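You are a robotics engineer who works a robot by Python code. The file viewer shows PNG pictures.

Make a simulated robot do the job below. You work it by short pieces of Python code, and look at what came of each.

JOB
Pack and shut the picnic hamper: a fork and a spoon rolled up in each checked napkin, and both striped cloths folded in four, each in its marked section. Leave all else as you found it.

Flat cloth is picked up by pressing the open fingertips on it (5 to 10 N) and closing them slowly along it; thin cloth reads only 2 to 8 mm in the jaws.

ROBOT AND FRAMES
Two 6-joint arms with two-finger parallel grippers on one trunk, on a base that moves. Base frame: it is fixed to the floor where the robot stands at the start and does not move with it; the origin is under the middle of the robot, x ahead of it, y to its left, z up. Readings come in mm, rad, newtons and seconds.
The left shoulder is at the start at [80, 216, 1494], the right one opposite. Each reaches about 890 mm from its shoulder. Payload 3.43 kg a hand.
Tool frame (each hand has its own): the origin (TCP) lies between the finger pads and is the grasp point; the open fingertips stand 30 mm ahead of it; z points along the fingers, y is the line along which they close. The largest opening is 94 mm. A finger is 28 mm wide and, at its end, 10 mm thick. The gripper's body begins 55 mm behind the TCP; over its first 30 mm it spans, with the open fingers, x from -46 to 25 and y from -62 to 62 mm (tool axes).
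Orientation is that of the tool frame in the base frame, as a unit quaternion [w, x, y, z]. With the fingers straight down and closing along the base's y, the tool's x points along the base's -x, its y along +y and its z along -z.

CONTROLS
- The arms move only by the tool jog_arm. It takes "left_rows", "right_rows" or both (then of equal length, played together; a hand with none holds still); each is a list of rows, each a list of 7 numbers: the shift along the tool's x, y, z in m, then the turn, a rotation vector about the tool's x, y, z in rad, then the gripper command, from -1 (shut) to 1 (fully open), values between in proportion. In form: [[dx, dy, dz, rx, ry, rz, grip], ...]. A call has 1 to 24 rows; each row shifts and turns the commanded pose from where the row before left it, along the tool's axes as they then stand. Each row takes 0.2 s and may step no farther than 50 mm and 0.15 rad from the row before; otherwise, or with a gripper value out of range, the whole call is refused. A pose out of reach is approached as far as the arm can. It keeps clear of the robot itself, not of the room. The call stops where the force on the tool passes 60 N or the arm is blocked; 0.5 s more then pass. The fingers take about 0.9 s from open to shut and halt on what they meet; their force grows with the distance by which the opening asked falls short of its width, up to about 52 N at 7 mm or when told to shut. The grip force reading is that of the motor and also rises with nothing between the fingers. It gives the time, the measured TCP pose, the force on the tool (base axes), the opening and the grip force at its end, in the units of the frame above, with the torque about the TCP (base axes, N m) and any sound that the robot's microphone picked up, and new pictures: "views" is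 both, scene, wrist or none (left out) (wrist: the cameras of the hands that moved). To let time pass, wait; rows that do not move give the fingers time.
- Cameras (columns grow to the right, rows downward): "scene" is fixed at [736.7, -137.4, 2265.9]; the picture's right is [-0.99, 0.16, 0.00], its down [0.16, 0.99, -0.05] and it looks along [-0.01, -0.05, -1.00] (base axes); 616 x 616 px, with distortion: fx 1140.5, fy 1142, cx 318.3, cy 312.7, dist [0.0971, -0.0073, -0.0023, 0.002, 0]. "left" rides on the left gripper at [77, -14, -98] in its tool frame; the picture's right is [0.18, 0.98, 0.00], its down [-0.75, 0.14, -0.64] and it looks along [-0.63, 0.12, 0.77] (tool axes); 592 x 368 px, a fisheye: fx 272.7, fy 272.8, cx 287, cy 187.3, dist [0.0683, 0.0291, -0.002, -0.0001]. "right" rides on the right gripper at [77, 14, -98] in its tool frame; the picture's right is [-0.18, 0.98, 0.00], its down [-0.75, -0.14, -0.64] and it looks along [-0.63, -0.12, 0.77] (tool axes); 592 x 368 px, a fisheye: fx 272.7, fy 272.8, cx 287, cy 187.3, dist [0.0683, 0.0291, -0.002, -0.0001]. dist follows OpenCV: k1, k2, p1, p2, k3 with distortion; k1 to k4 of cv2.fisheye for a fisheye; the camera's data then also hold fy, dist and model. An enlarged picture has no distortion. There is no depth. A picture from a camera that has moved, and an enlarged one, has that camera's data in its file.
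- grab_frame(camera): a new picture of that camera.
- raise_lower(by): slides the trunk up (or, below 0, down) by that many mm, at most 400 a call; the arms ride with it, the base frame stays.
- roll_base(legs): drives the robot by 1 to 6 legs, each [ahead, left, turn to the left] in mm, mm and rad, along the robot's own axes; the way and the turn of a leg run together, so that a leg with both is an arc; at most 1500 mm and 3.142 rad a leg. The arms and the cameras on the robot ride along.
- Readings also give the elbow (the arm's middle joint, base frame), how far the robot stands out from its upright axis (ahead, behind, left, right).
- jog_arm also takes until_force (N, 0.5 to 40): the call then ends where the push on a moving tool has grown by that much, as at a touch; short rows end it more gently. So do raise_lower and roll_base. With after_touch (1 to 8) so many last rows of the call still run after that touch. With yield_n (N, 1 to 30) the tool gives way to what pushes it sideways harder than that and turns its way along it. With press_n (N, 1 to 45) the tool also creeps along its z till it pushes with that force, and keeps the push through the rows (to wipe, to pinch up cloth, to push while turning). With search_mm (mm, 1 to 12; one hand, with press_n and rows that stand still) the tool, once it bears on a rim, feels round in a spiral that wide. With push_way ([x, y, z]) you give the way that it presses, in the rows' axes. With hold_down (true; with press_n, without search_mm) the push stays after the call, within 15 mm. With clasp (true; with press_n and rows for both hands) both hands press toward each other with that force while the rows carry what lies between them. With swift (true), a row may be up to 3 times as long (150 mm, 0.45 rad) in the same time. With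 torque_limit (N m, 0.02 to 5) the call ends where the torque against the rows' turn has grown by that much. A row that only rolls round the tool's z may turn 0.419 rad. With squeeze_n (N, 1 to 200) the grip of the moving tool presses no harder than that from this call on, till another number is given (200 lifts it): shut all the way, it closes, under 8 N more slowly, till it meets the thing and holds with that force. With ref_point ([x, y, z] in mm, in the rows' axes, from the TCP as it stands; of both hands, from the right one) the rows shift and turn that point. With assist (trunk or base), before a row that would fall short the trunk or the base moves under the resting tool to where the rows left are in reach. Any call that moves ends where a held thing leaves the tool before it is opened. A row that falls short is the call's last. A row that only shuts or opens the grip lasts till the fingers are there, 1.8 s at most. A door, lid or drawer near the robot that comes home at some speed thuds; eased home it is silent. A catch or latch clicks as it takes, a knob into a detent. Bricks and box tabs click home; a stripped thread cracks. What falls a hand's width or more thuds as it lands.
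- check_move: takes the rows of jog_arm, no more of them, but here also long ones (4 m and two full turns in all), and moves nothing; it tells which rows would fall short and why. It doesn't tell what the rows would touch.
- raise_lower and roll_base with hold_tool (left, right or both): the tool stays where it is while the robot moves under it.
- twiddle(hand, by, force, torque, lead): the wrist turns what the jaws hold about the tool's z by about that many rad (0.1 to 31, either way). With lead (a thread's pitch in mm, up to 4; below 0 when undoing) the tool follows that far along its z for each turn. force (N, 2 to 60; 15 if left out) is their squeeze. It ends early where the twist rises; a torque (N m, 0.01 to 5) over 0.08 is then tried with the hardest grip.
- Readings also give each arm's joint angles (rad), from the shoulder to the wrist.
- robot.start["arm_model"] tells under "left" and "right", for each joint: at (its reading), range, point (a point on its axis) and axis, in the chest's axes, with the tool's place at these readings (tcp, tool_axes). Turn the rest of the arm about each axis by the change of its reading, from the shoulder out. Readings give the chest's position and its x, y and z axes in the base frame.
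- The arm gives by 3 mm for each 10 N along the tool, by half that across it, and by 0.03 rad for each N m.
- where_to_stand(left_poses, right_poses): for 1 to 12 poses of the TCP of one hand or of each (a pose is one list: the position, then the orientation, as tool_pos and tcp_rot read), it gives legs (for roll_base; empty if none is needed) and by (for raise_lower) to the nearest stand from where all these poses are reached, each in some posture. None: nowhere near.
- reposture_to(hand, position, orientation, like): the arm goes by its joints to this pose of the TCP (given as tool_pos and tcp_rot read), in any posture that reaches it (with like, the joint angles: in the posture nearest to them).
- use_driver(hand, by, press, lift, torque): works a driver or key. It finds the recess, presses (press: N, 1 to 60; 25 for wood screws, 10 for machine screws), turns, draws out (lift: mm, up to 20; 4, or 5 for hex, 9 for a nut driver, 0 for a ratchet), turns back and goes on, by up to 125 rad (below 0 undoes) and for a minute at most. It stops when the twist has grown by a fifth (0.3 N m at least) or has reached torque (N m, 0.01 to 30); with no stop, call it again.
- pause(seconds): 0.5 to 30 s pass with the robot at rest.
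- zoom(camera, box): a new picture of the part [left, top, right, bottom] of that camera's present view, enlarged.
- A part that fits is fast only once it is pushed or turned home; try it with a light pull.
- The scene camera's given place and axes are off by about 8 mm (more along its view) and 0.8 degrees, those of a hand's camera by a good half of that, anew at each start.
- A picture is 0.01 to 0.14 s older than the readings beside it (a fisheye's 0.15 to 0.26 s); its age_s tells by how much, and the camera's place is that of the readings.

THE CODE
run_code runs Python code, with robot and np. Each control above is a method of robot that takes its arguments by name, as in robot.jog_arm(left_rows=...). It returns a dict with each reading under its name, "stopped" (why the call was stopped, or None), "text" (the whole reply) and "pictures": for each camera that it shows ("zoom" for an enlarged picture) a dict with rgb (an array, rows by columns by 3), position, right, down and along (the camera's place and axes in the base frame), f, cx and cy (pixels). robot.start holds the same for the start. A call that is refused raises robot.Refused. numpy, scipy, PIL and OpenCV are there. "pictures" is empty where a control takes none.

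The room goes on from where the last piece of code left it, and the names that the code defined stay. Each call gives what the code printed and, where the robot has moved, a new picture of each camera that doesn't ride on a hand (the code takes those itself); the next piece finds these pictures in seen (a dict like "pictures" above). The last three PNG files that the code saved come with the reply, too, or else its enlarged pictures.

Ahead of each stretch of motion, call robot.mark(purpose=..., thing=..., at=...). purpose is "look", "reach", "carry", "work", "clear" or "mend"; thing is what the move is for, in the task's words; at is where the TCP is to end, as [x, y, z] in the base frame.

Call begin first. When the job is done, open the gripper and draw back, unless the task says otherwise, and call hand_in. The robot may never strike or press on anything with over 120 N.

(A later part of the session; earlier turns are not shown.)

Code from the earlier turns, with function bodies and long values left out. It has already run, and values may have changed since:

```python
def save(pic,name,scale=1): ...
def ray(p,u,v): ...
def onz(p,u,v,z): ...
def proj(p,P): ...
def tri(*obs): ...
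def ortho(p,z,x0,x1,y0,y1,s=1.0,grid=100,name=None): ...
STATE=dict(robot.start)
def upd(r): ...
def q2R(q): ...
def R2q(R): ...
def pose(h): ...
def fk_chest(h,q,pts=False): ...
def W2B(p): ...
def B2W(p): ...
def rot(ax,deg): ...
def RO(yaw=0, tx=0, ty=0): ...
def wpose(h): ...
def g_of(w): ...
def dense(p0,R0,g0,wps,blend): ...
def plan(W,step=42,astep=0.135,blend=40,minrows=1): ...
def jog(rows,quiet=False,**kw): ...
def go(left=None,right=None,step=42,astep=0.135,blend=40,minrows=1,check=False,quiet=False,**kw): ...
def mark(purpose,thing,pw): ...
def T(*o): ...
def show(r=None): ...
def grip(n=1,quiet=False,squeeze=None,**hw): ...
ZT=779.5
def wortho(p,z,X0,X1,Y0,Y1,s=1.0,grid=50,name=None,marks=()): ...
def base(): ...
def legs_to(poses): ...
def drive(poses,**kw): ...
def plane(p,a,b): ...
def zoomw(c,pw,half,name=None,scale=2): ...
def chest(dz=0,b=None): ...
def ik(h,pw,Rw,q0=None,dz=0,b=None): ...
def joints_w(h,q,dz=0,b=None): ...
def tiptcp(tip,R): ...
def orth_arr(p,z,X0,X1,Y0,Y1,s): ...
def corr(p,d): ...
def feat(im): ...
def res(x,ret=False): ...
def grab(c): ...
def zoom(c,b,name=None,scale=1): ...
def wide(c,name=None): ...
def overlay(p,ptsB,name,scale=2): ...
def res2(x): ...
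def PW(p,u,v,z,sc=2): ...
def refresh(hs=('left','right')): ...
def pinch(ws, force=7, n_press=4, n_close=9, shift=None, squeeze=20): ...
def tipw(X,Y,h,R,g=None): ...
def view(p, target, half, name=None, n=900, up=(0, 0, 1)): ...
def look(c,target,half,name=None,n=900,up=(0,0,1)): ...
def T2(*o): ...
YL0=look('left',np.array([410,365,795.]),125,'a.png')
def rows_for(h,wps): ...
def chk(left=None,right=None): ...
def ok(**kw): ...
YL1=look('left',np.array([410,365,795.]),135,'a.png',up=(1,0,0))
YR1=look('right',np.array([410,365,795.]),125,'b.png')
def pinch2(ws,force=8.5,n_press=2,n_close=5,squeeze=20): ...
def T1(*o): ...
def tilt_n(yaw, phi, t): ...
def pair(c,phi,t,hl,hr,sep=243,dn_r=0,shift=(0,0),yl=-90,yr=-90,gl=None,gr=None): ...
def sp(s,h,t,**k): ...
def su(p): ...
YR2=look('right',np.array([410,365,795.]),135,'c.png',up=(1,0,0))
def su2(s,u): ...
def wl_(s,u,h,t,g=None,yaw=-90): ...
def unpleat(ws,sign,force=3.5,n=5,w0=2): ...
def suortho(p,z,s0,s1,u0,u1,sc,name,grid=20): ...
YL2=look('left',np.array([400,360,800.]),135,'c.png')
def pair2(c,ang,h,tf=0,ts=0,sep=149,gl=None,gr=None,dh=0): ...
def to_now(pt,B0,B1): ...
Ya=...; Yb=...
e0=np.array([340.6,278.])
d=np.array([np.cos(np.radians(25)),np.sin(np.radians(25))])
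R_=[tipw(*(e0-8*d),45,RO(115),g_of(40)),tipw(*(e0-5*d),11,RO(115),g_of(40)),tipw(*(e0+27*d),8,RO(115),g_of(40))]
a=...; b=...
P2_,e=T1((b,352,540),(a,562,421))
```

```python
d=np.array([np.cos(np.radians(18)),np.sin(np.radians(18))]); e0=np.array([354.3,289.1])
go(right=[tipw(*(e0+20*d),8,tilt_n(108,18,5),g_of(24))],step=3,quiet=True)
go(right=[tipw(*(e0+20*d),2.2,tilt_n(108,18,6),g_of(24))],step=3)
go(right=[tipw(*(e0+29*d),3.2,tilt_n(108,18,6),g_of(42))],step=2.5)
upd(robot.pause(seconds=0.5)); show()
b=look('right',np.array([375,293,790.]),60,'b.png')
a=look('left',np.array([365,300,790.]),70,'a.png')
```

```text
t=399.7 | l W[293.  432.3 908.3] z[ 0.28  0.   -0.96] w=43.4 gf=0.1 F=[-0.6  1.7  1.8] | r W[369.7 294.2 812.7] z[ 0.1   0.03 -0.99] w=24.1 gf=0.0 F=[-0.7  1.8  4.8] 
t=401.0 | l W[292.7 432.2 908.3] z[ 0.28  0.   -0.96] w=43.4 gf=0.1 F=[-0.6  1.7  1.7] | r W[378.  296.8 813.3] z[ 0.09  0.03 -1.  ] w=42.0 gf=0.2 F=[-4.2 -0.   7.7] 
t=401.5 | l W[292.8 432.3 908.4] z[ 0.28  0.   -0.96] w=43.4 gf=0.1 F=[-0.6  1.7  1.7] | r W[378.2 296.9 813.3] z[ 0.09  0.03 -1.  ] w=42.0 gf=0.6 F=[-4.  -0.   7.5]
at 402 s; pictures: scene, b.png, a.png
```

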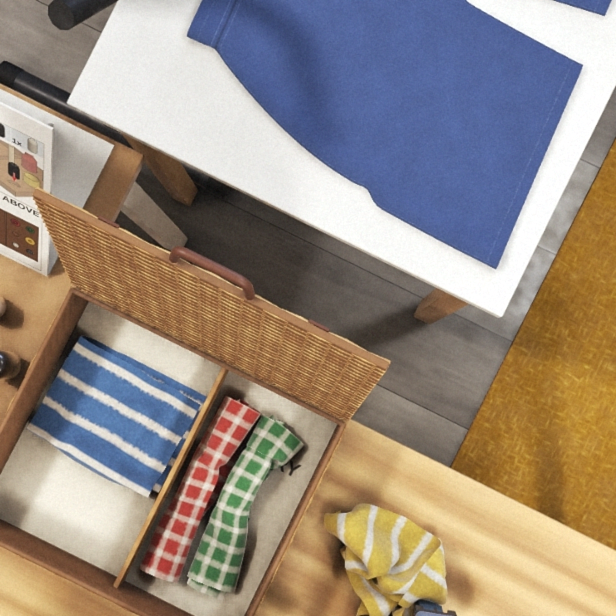

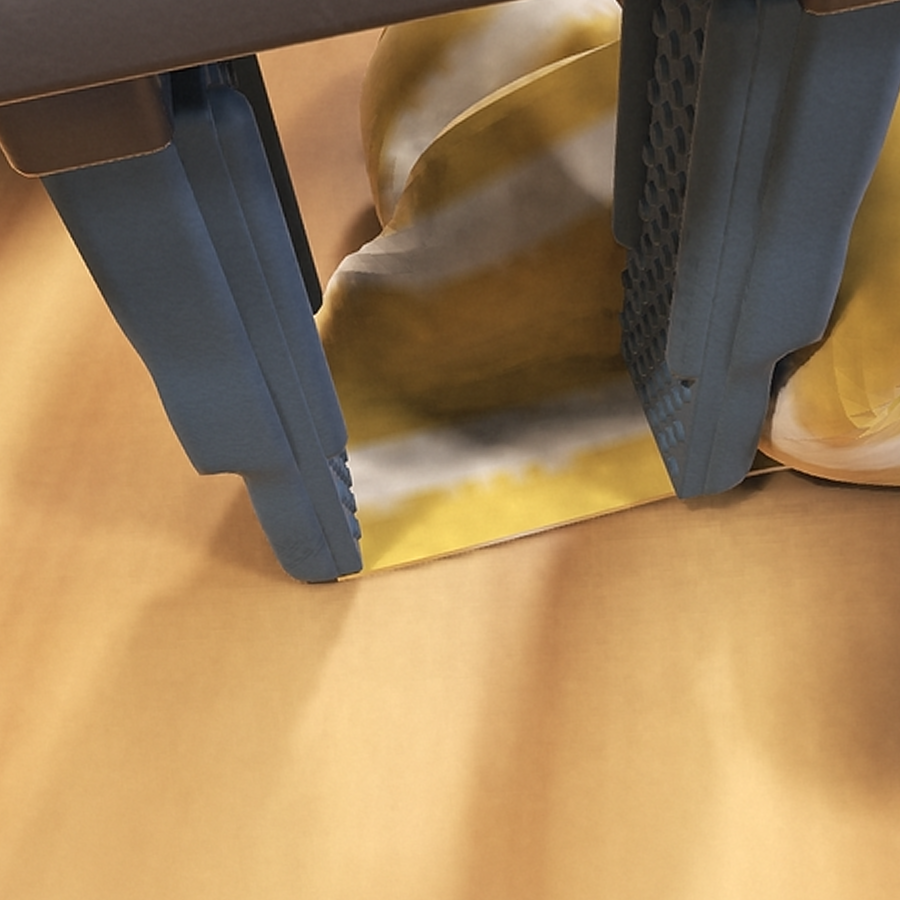

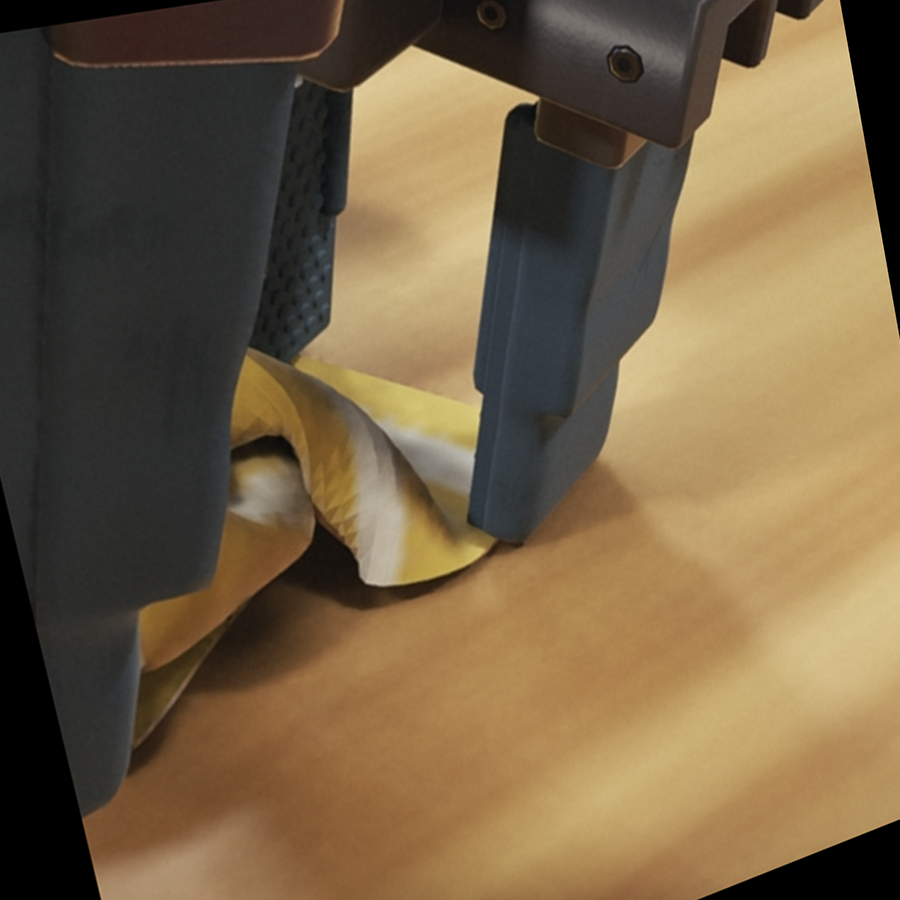

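```python
go(right=[tipw(*(e0+30*d),1.5,RO(108),g_of(42))],step=3,quiet=True)
mark('work','yellow striped cloth, corner',np.append(e0+30*d,811))
def pinch3(ws,force=8.5,n=6,squeeze=25,dy={}):
    rows={}
    for h,w in ws.items():
        k=dy.get(h,-0.0003*n)/n
        rows[h]=[[0,0,0,0,0,0,float(g_of(w))]]*2+[[0,k*(1 if h in dy else (-1)**i),0,0,0,0,float(g)] for i,g in enumerate(np.linspace(g_of(w),-1,n+1)[1:])]+[[0,0,0,0,0,0,-1.0]]*2
    return jog(rows,press_n=force,squeeze_n=squeeze)
pinch({'right':42},force=9,n_press=2,n_close=5)
b=look('right',np.array([380,295,790.]),50,'b.png')
a=look('left',np.array([375,300,790.]),70,'a.png')
```

```text
t=411.9 | l W[292.7 432.3 908.5] z[ 0.28  0.   -0.96] w=43.4 gf=0.0 F=[ 1.1 -0.   0. ] | r W[385.  298.9 811.4] z[ 0.  0. -1.] w=2.4 gf=19.0 F=[-3.2  2.5  8.2] 
   {'left_mean force': [0.0, -0.88, 0.54], 'right_mean force': [1.86, -0.67, 8.92]}
at 412 s; pictures: scene, b.png, a.png
```

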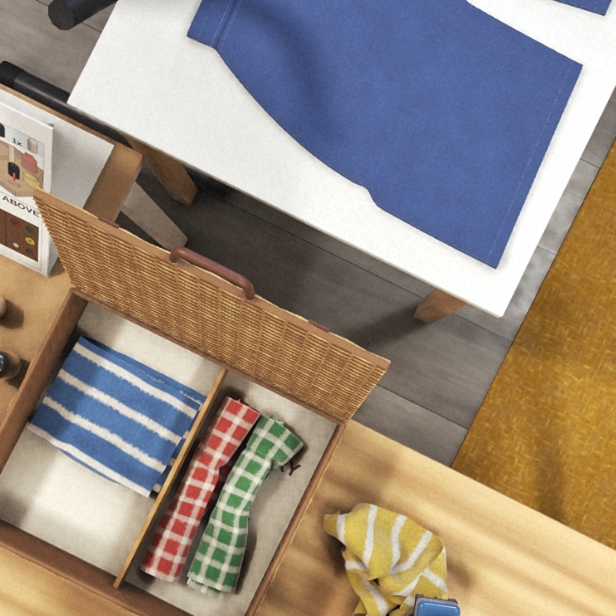

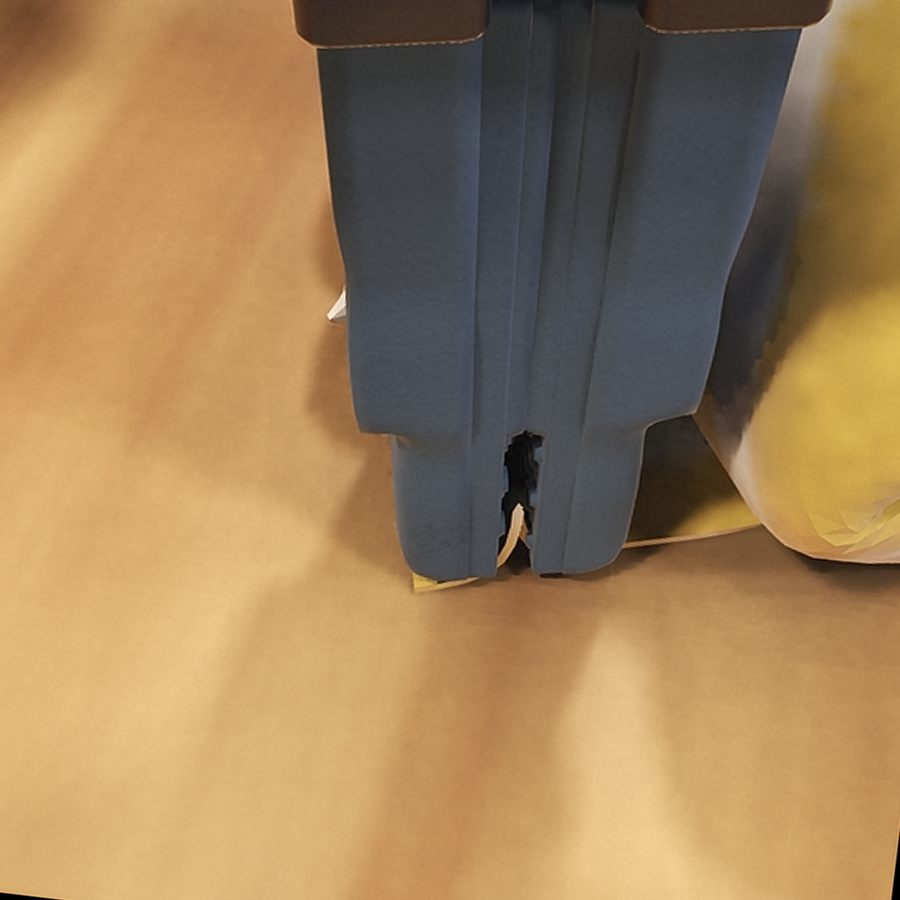

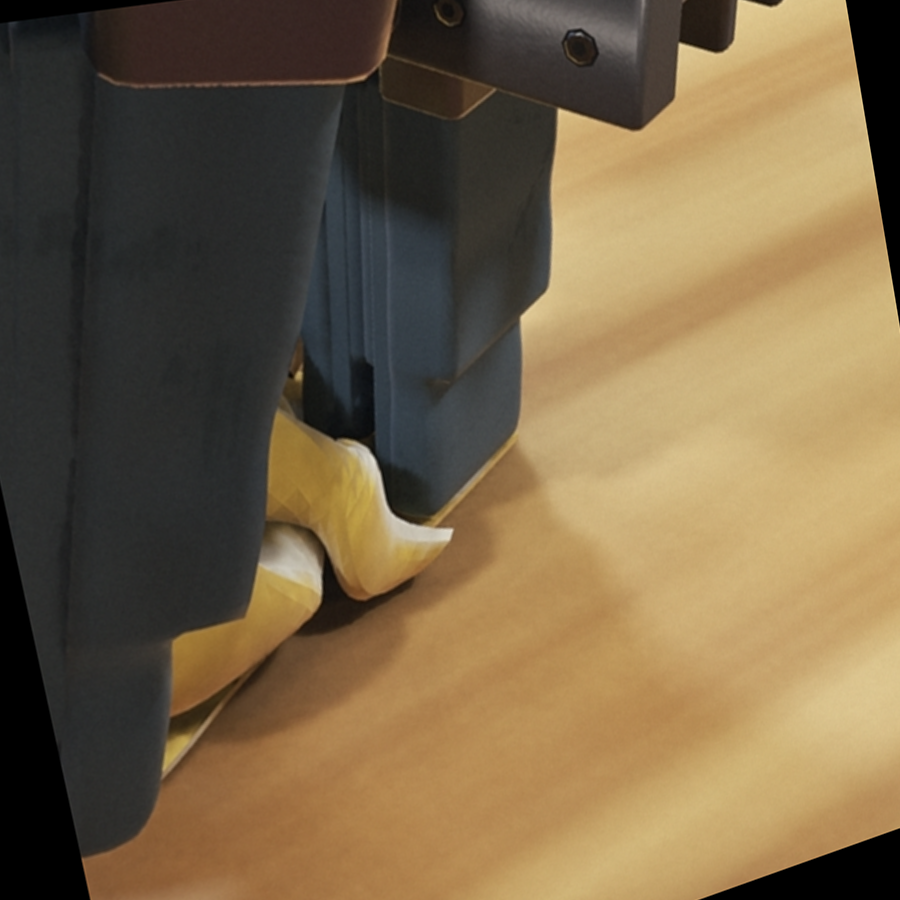

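```python
mark('work','yellow striped cloth, pull its edge out',np.array([290,160,900.]))
R_=[tipw(370,290,35,RO(108)),tipw(325,225,85,RO(95)),tipw(285,150,95,RO(80))]
L_=[tipw(305,428,110,RO(-35,ty=-14)),tipw(330,420,125,RO(-50,ty=-12)),tipw(350,405,135,RO(-65,ty=-10))]
if ok(left=L_,right=R_,step=26):
    go(left=L_,right=R_,step=26); upd(robot.pause(seconds=0.6))
    pl=wide('left','l.png'); pr=wide('right','r.png')
    a=look('left',np.array([370,330,790.]),150,'a.png')
```

```text
9 every row is in reach
t=414.1 | l W[345.5 404.9 943.7] z[ 0.17 -0.   -0.99] w=43.4 gf=0.0 F=[0.6 0.5 0. ] | r W[283.  149.7 901.9] z[-0. -0. -1.] w=2.4 gf=18.6 F=[-1.4  0.6 -2.1]
at 415 s; pictures: scene, l.png, r.png, a.png
```

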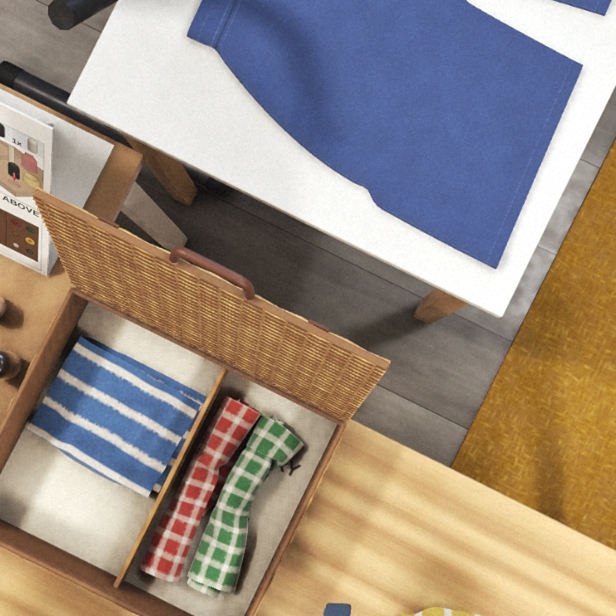

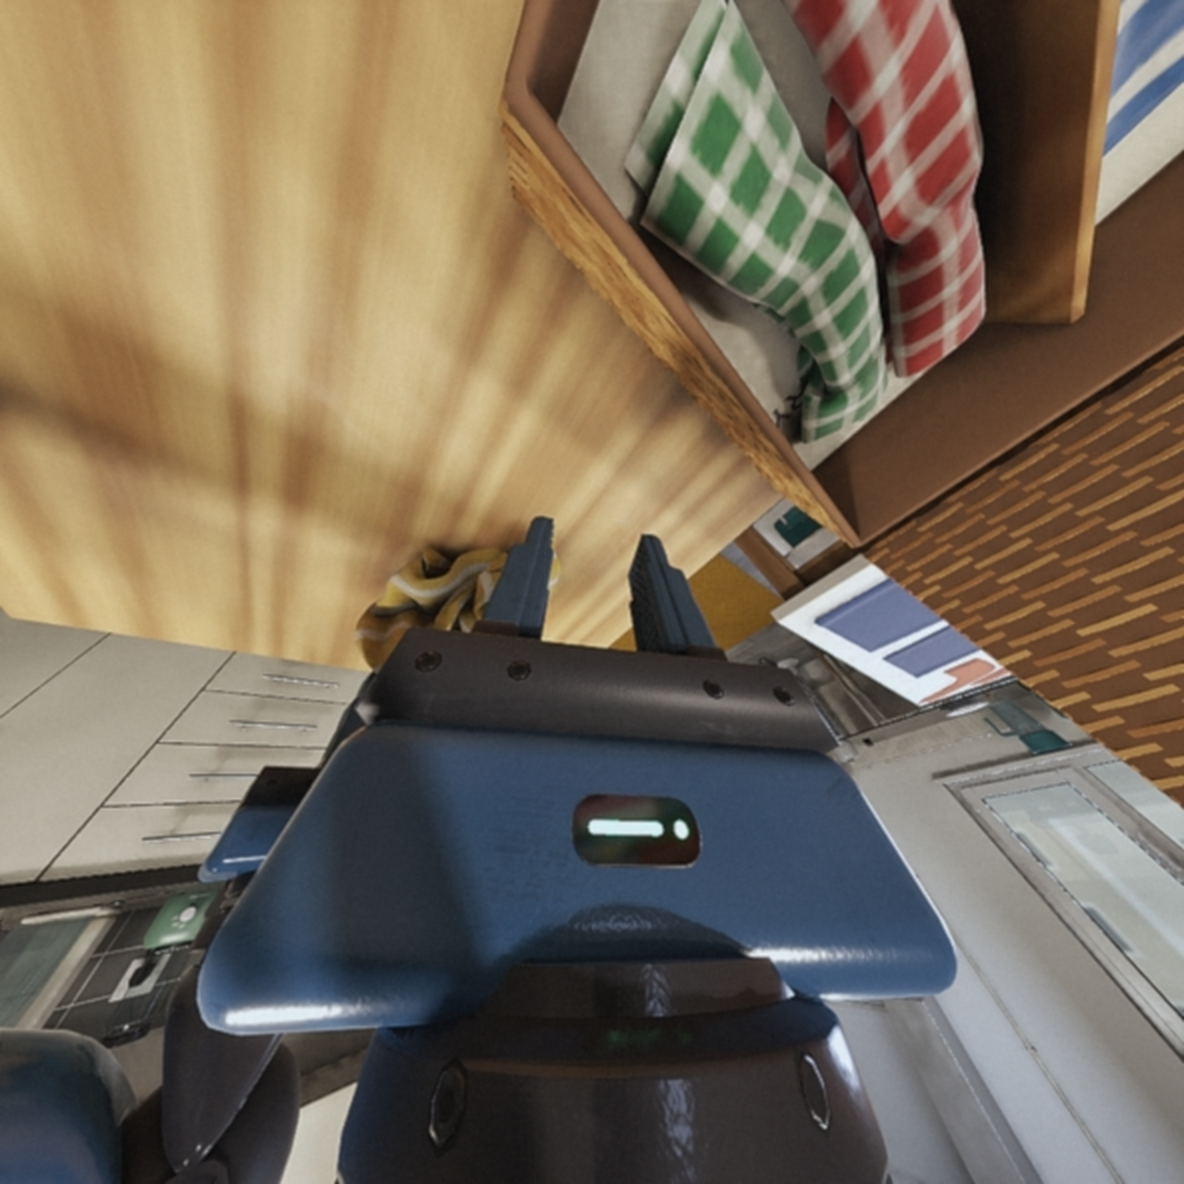

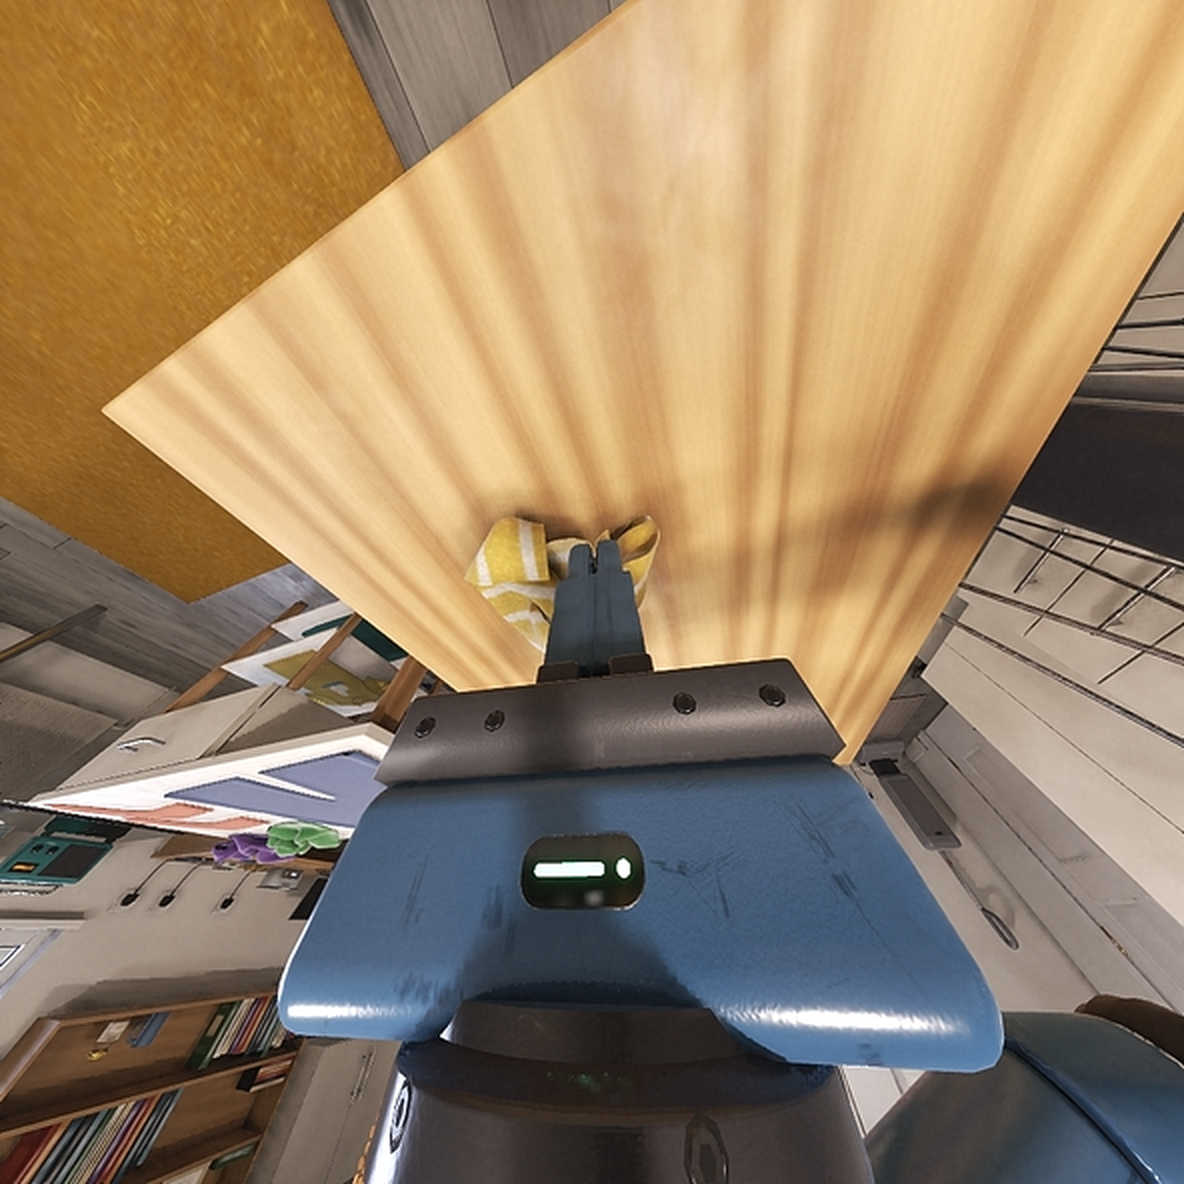

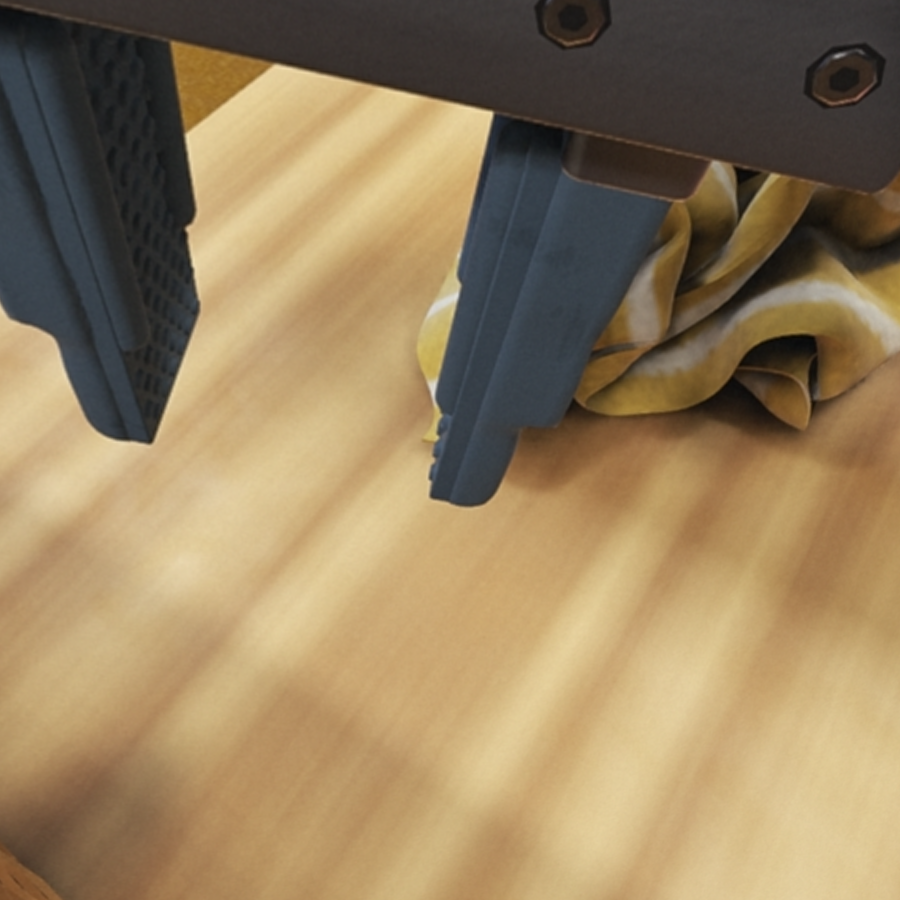

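```python
mark('work','yellow striped cloth, let it hang open',np.array([305,215,1230.]))
upd(robot.raise_lower(by=min(118,STATE['trunk travel left (down, up)'][1]-2))); show()
R_=[tipw(305,175,320,RO(86,ty=-28)),tipw(315,205,430,RO(90,ty=-50))]
L_=[tipw(335,415,245,RO(-80,tx=-22,ty=-10),g_of(60)),tipw(312,420,228,RO(-90,tx=-46,ty=-4),g_of(70))]
if ok(left=L_,right=R_,step=34):
    go(left=L_,right=R_,step=34); upd(robot.pause(seconds=1.2))
    pl=wide('left','l.png'); pr=wide('right','r.png')
    a=look('left',np.array([315,230,930.]),170,'a.png')
```

```text
t=416.8 | l W[ 346.1  405.4 1060.4] z[ 0.17 -0.   -0.99] w=43.4 gf=0.1 F=[-0.  -1.9 -1. ] | r W[ 283.7  150.3 1018.3] z[-0. -0. -1.] w=2.4 gf=19.1 F=[-0.8  1.1 -1.2] 
7 every row is in reach
t=419.0 | l W[ 310.2  441.1 1029.7] z[ 0.05 -0.72 -0.7 ] w=70.3 gf=0.1 F=[ 0.9 -1.9 -0.5] | r W[ 291.8  204.3 1230.1] z[ 0.77 -0.   -0.64] w=2.4 gf=19.2 F=[-3.8  3.1 -0.6]
at 422 s; pictures: scene, l.png, r.png, a.png
```

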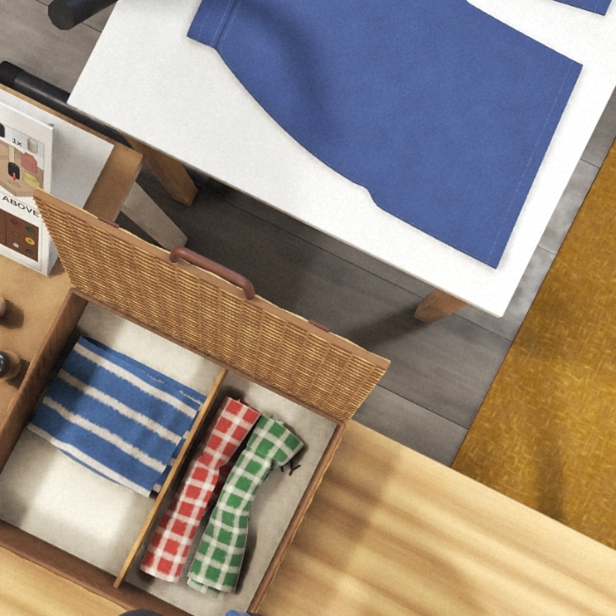

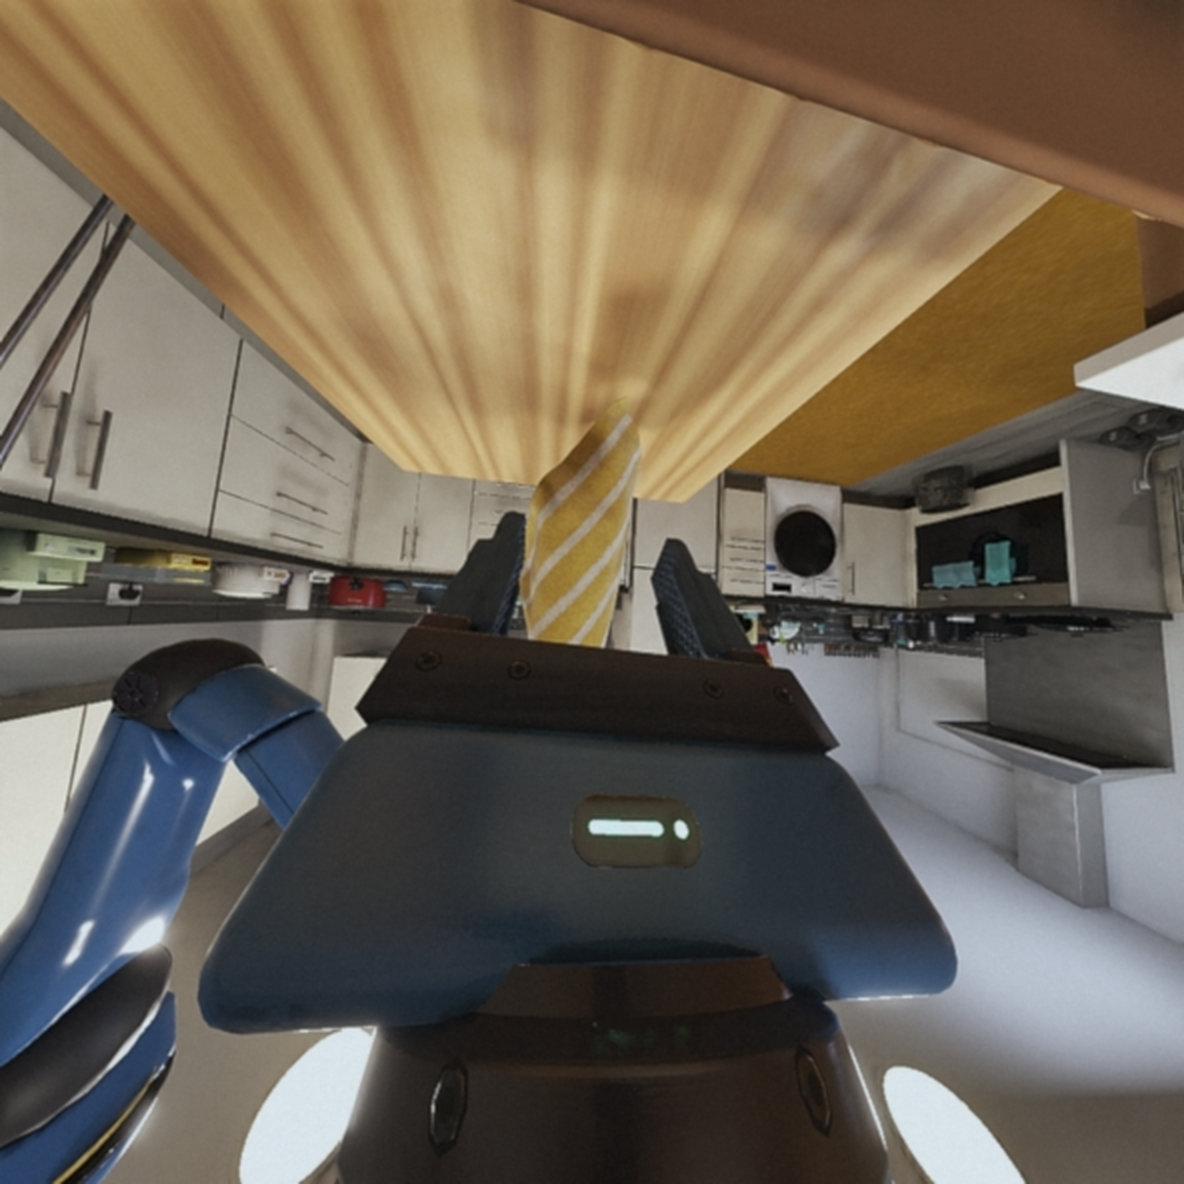

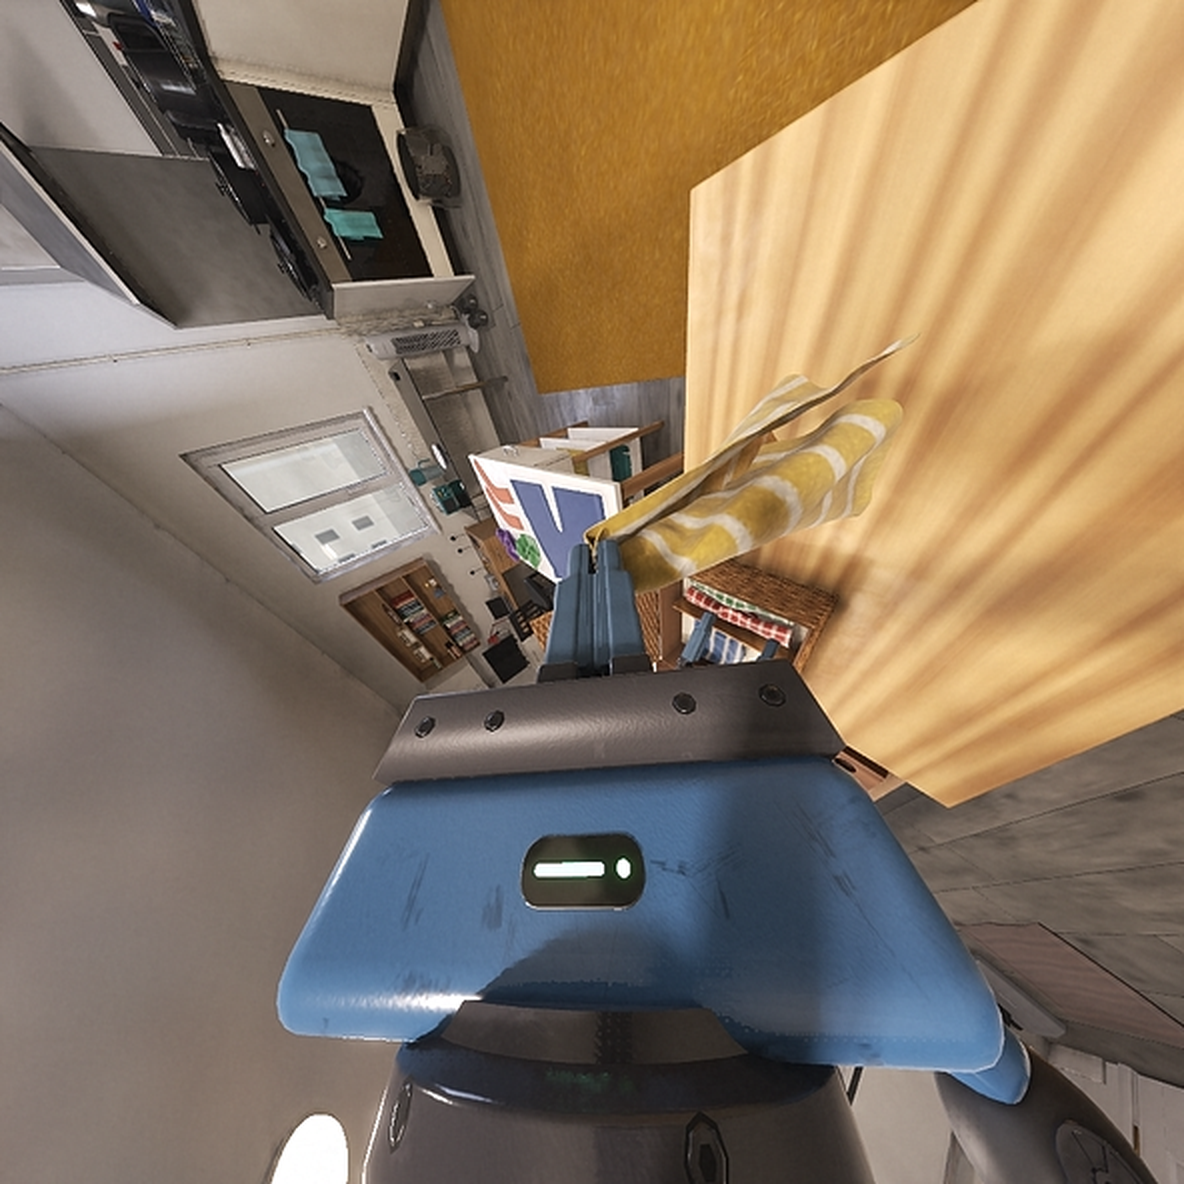

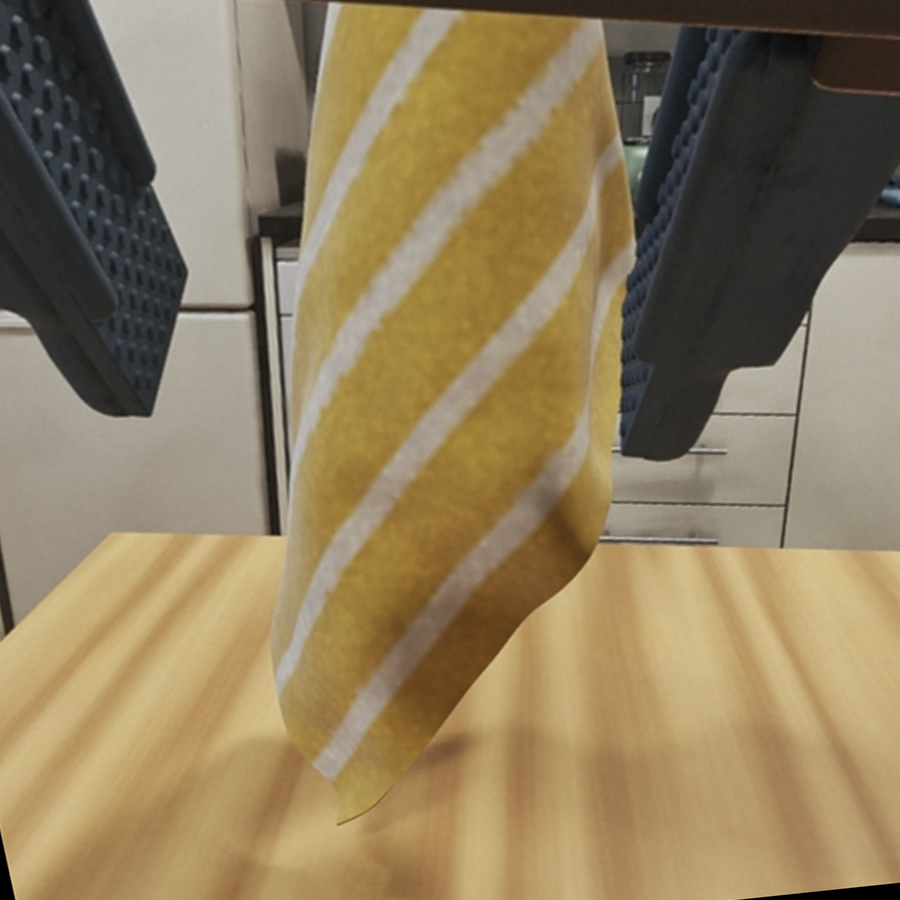

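```python
b=look('right',np.array([305,205,1000.]),110,'b.png',up=(1,0,0))
b2=look('right',np.array([310,215,1150.]),70,'c.png',up=(1,0,0))
print(B2W(b['position']))
```

```text
[ 214.64317576  121.66635077 1281.37948124]
at 423 s; pictures: b.png, c.png
```

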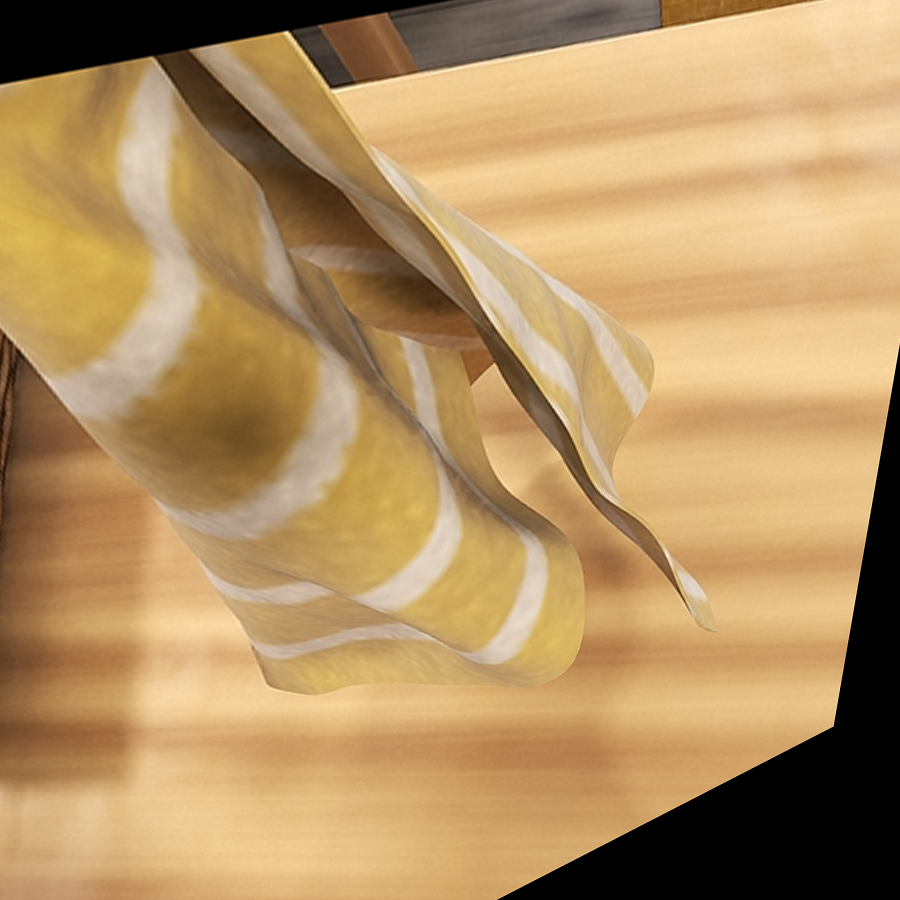

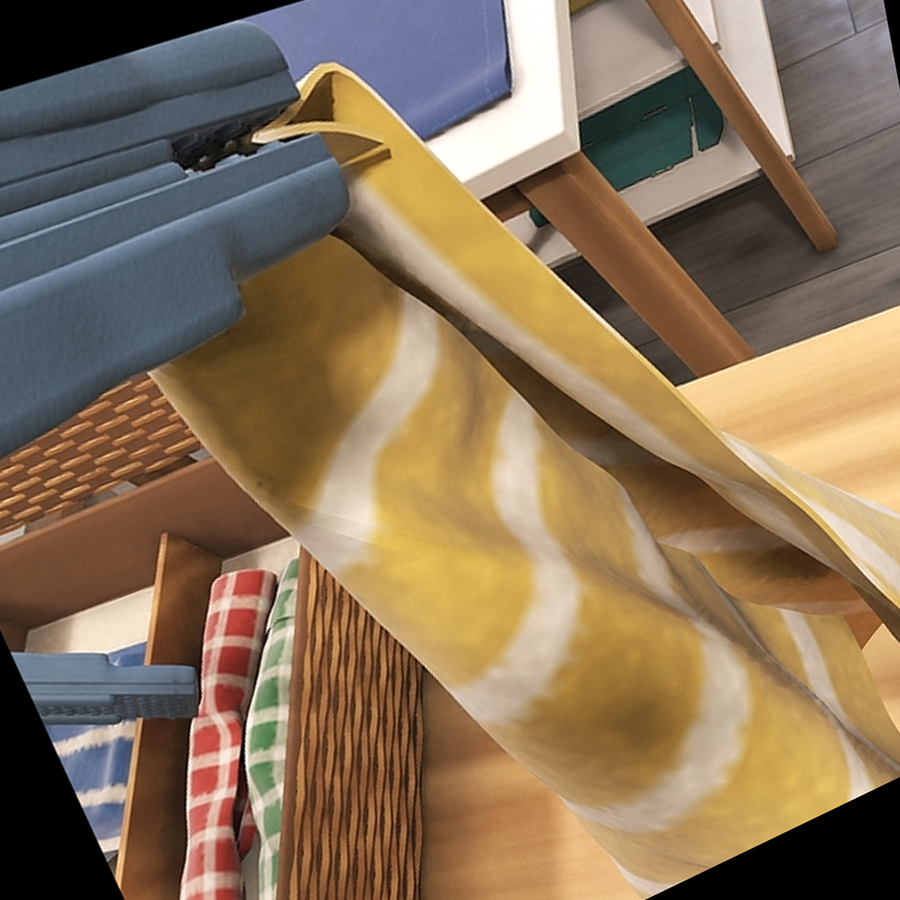

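```python
print('R',[PW(a,338,824,z,sc=1).round() for z in (782,790,800)])
print('Q',[PW(b,715,630,z,sc=1).round() for z in (860,875,890)])
R1=[tipw(275,245,440,RO(90,ty=-50)),tipw(222,278,438,RO(90,ty=-50))]
R2=[tipw(250,280,402,RO(90,ty=-50)),tipw(325,282,345,RO(90,ty=-48)),tipw(415,280,262,RO(90,ty=-46)),tipw(480,270,185,RO(90,ty=-44))]
ok(right=R1); ok(right=R1+R2)
```

```text
R [array([358., 262., 782.]), array([356., 271., 790.]), array([353., 283., 800.])]
Q [array([280., 155., 860.]), array([278., 154., 875.]), array([275., 153., 890.])]
3 every row is in reach
12 every row is in reach
at 423 s; pictures: scene
```

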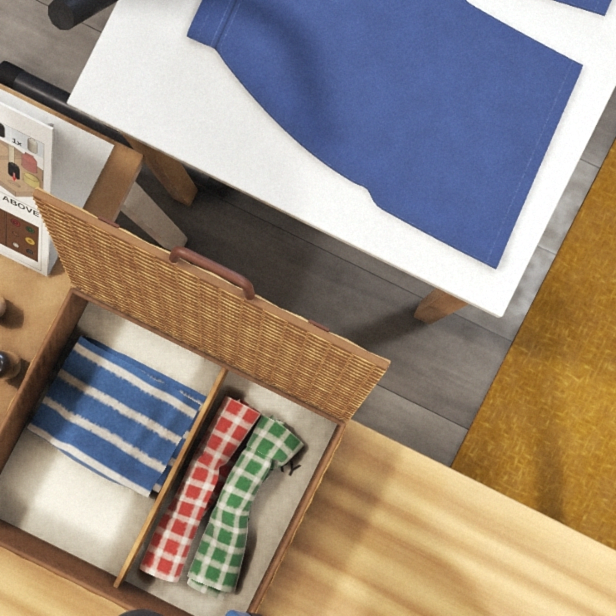

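```python
go(right=R1,step=26,quiet=True)
L2=[tipw(305,440,215,RO(-90,tx=-36),g_of(60)),tipw(290,440,185,RO(-85,tx=-24),g_of(50)),tipw(275,425,160,RO(-80,tx=-12),g_of(44)),tipw(265,400,140,RO(-75,tx=-4),g_of(43))]
if ok(left=L2,right=R2,step=28):
    go(left=L2,right=R2,step=28); upd(robot.pause(seconds=0.6))
    pl=wide('left','l.png'); pr=wide('right','r.png')
    a=look('left',np.array([340,290,790.]),150,'a.png')
```

```text
13 every row is in reach
t=427.8 | l W[266.  401.1 948.7] z[-0.   -0.07 -1.  ] w=44.4 gf=0.0 F=[-1.6  0.7  0.9] | r W[459.3 269.3 984.7] z[ 0.7  -0.   -0.72] w=2.4 gf=19.0 F=[-3.6  2.3 -0.1]
at 428 s; pictures: scene, l.png, r.png, a.png
```

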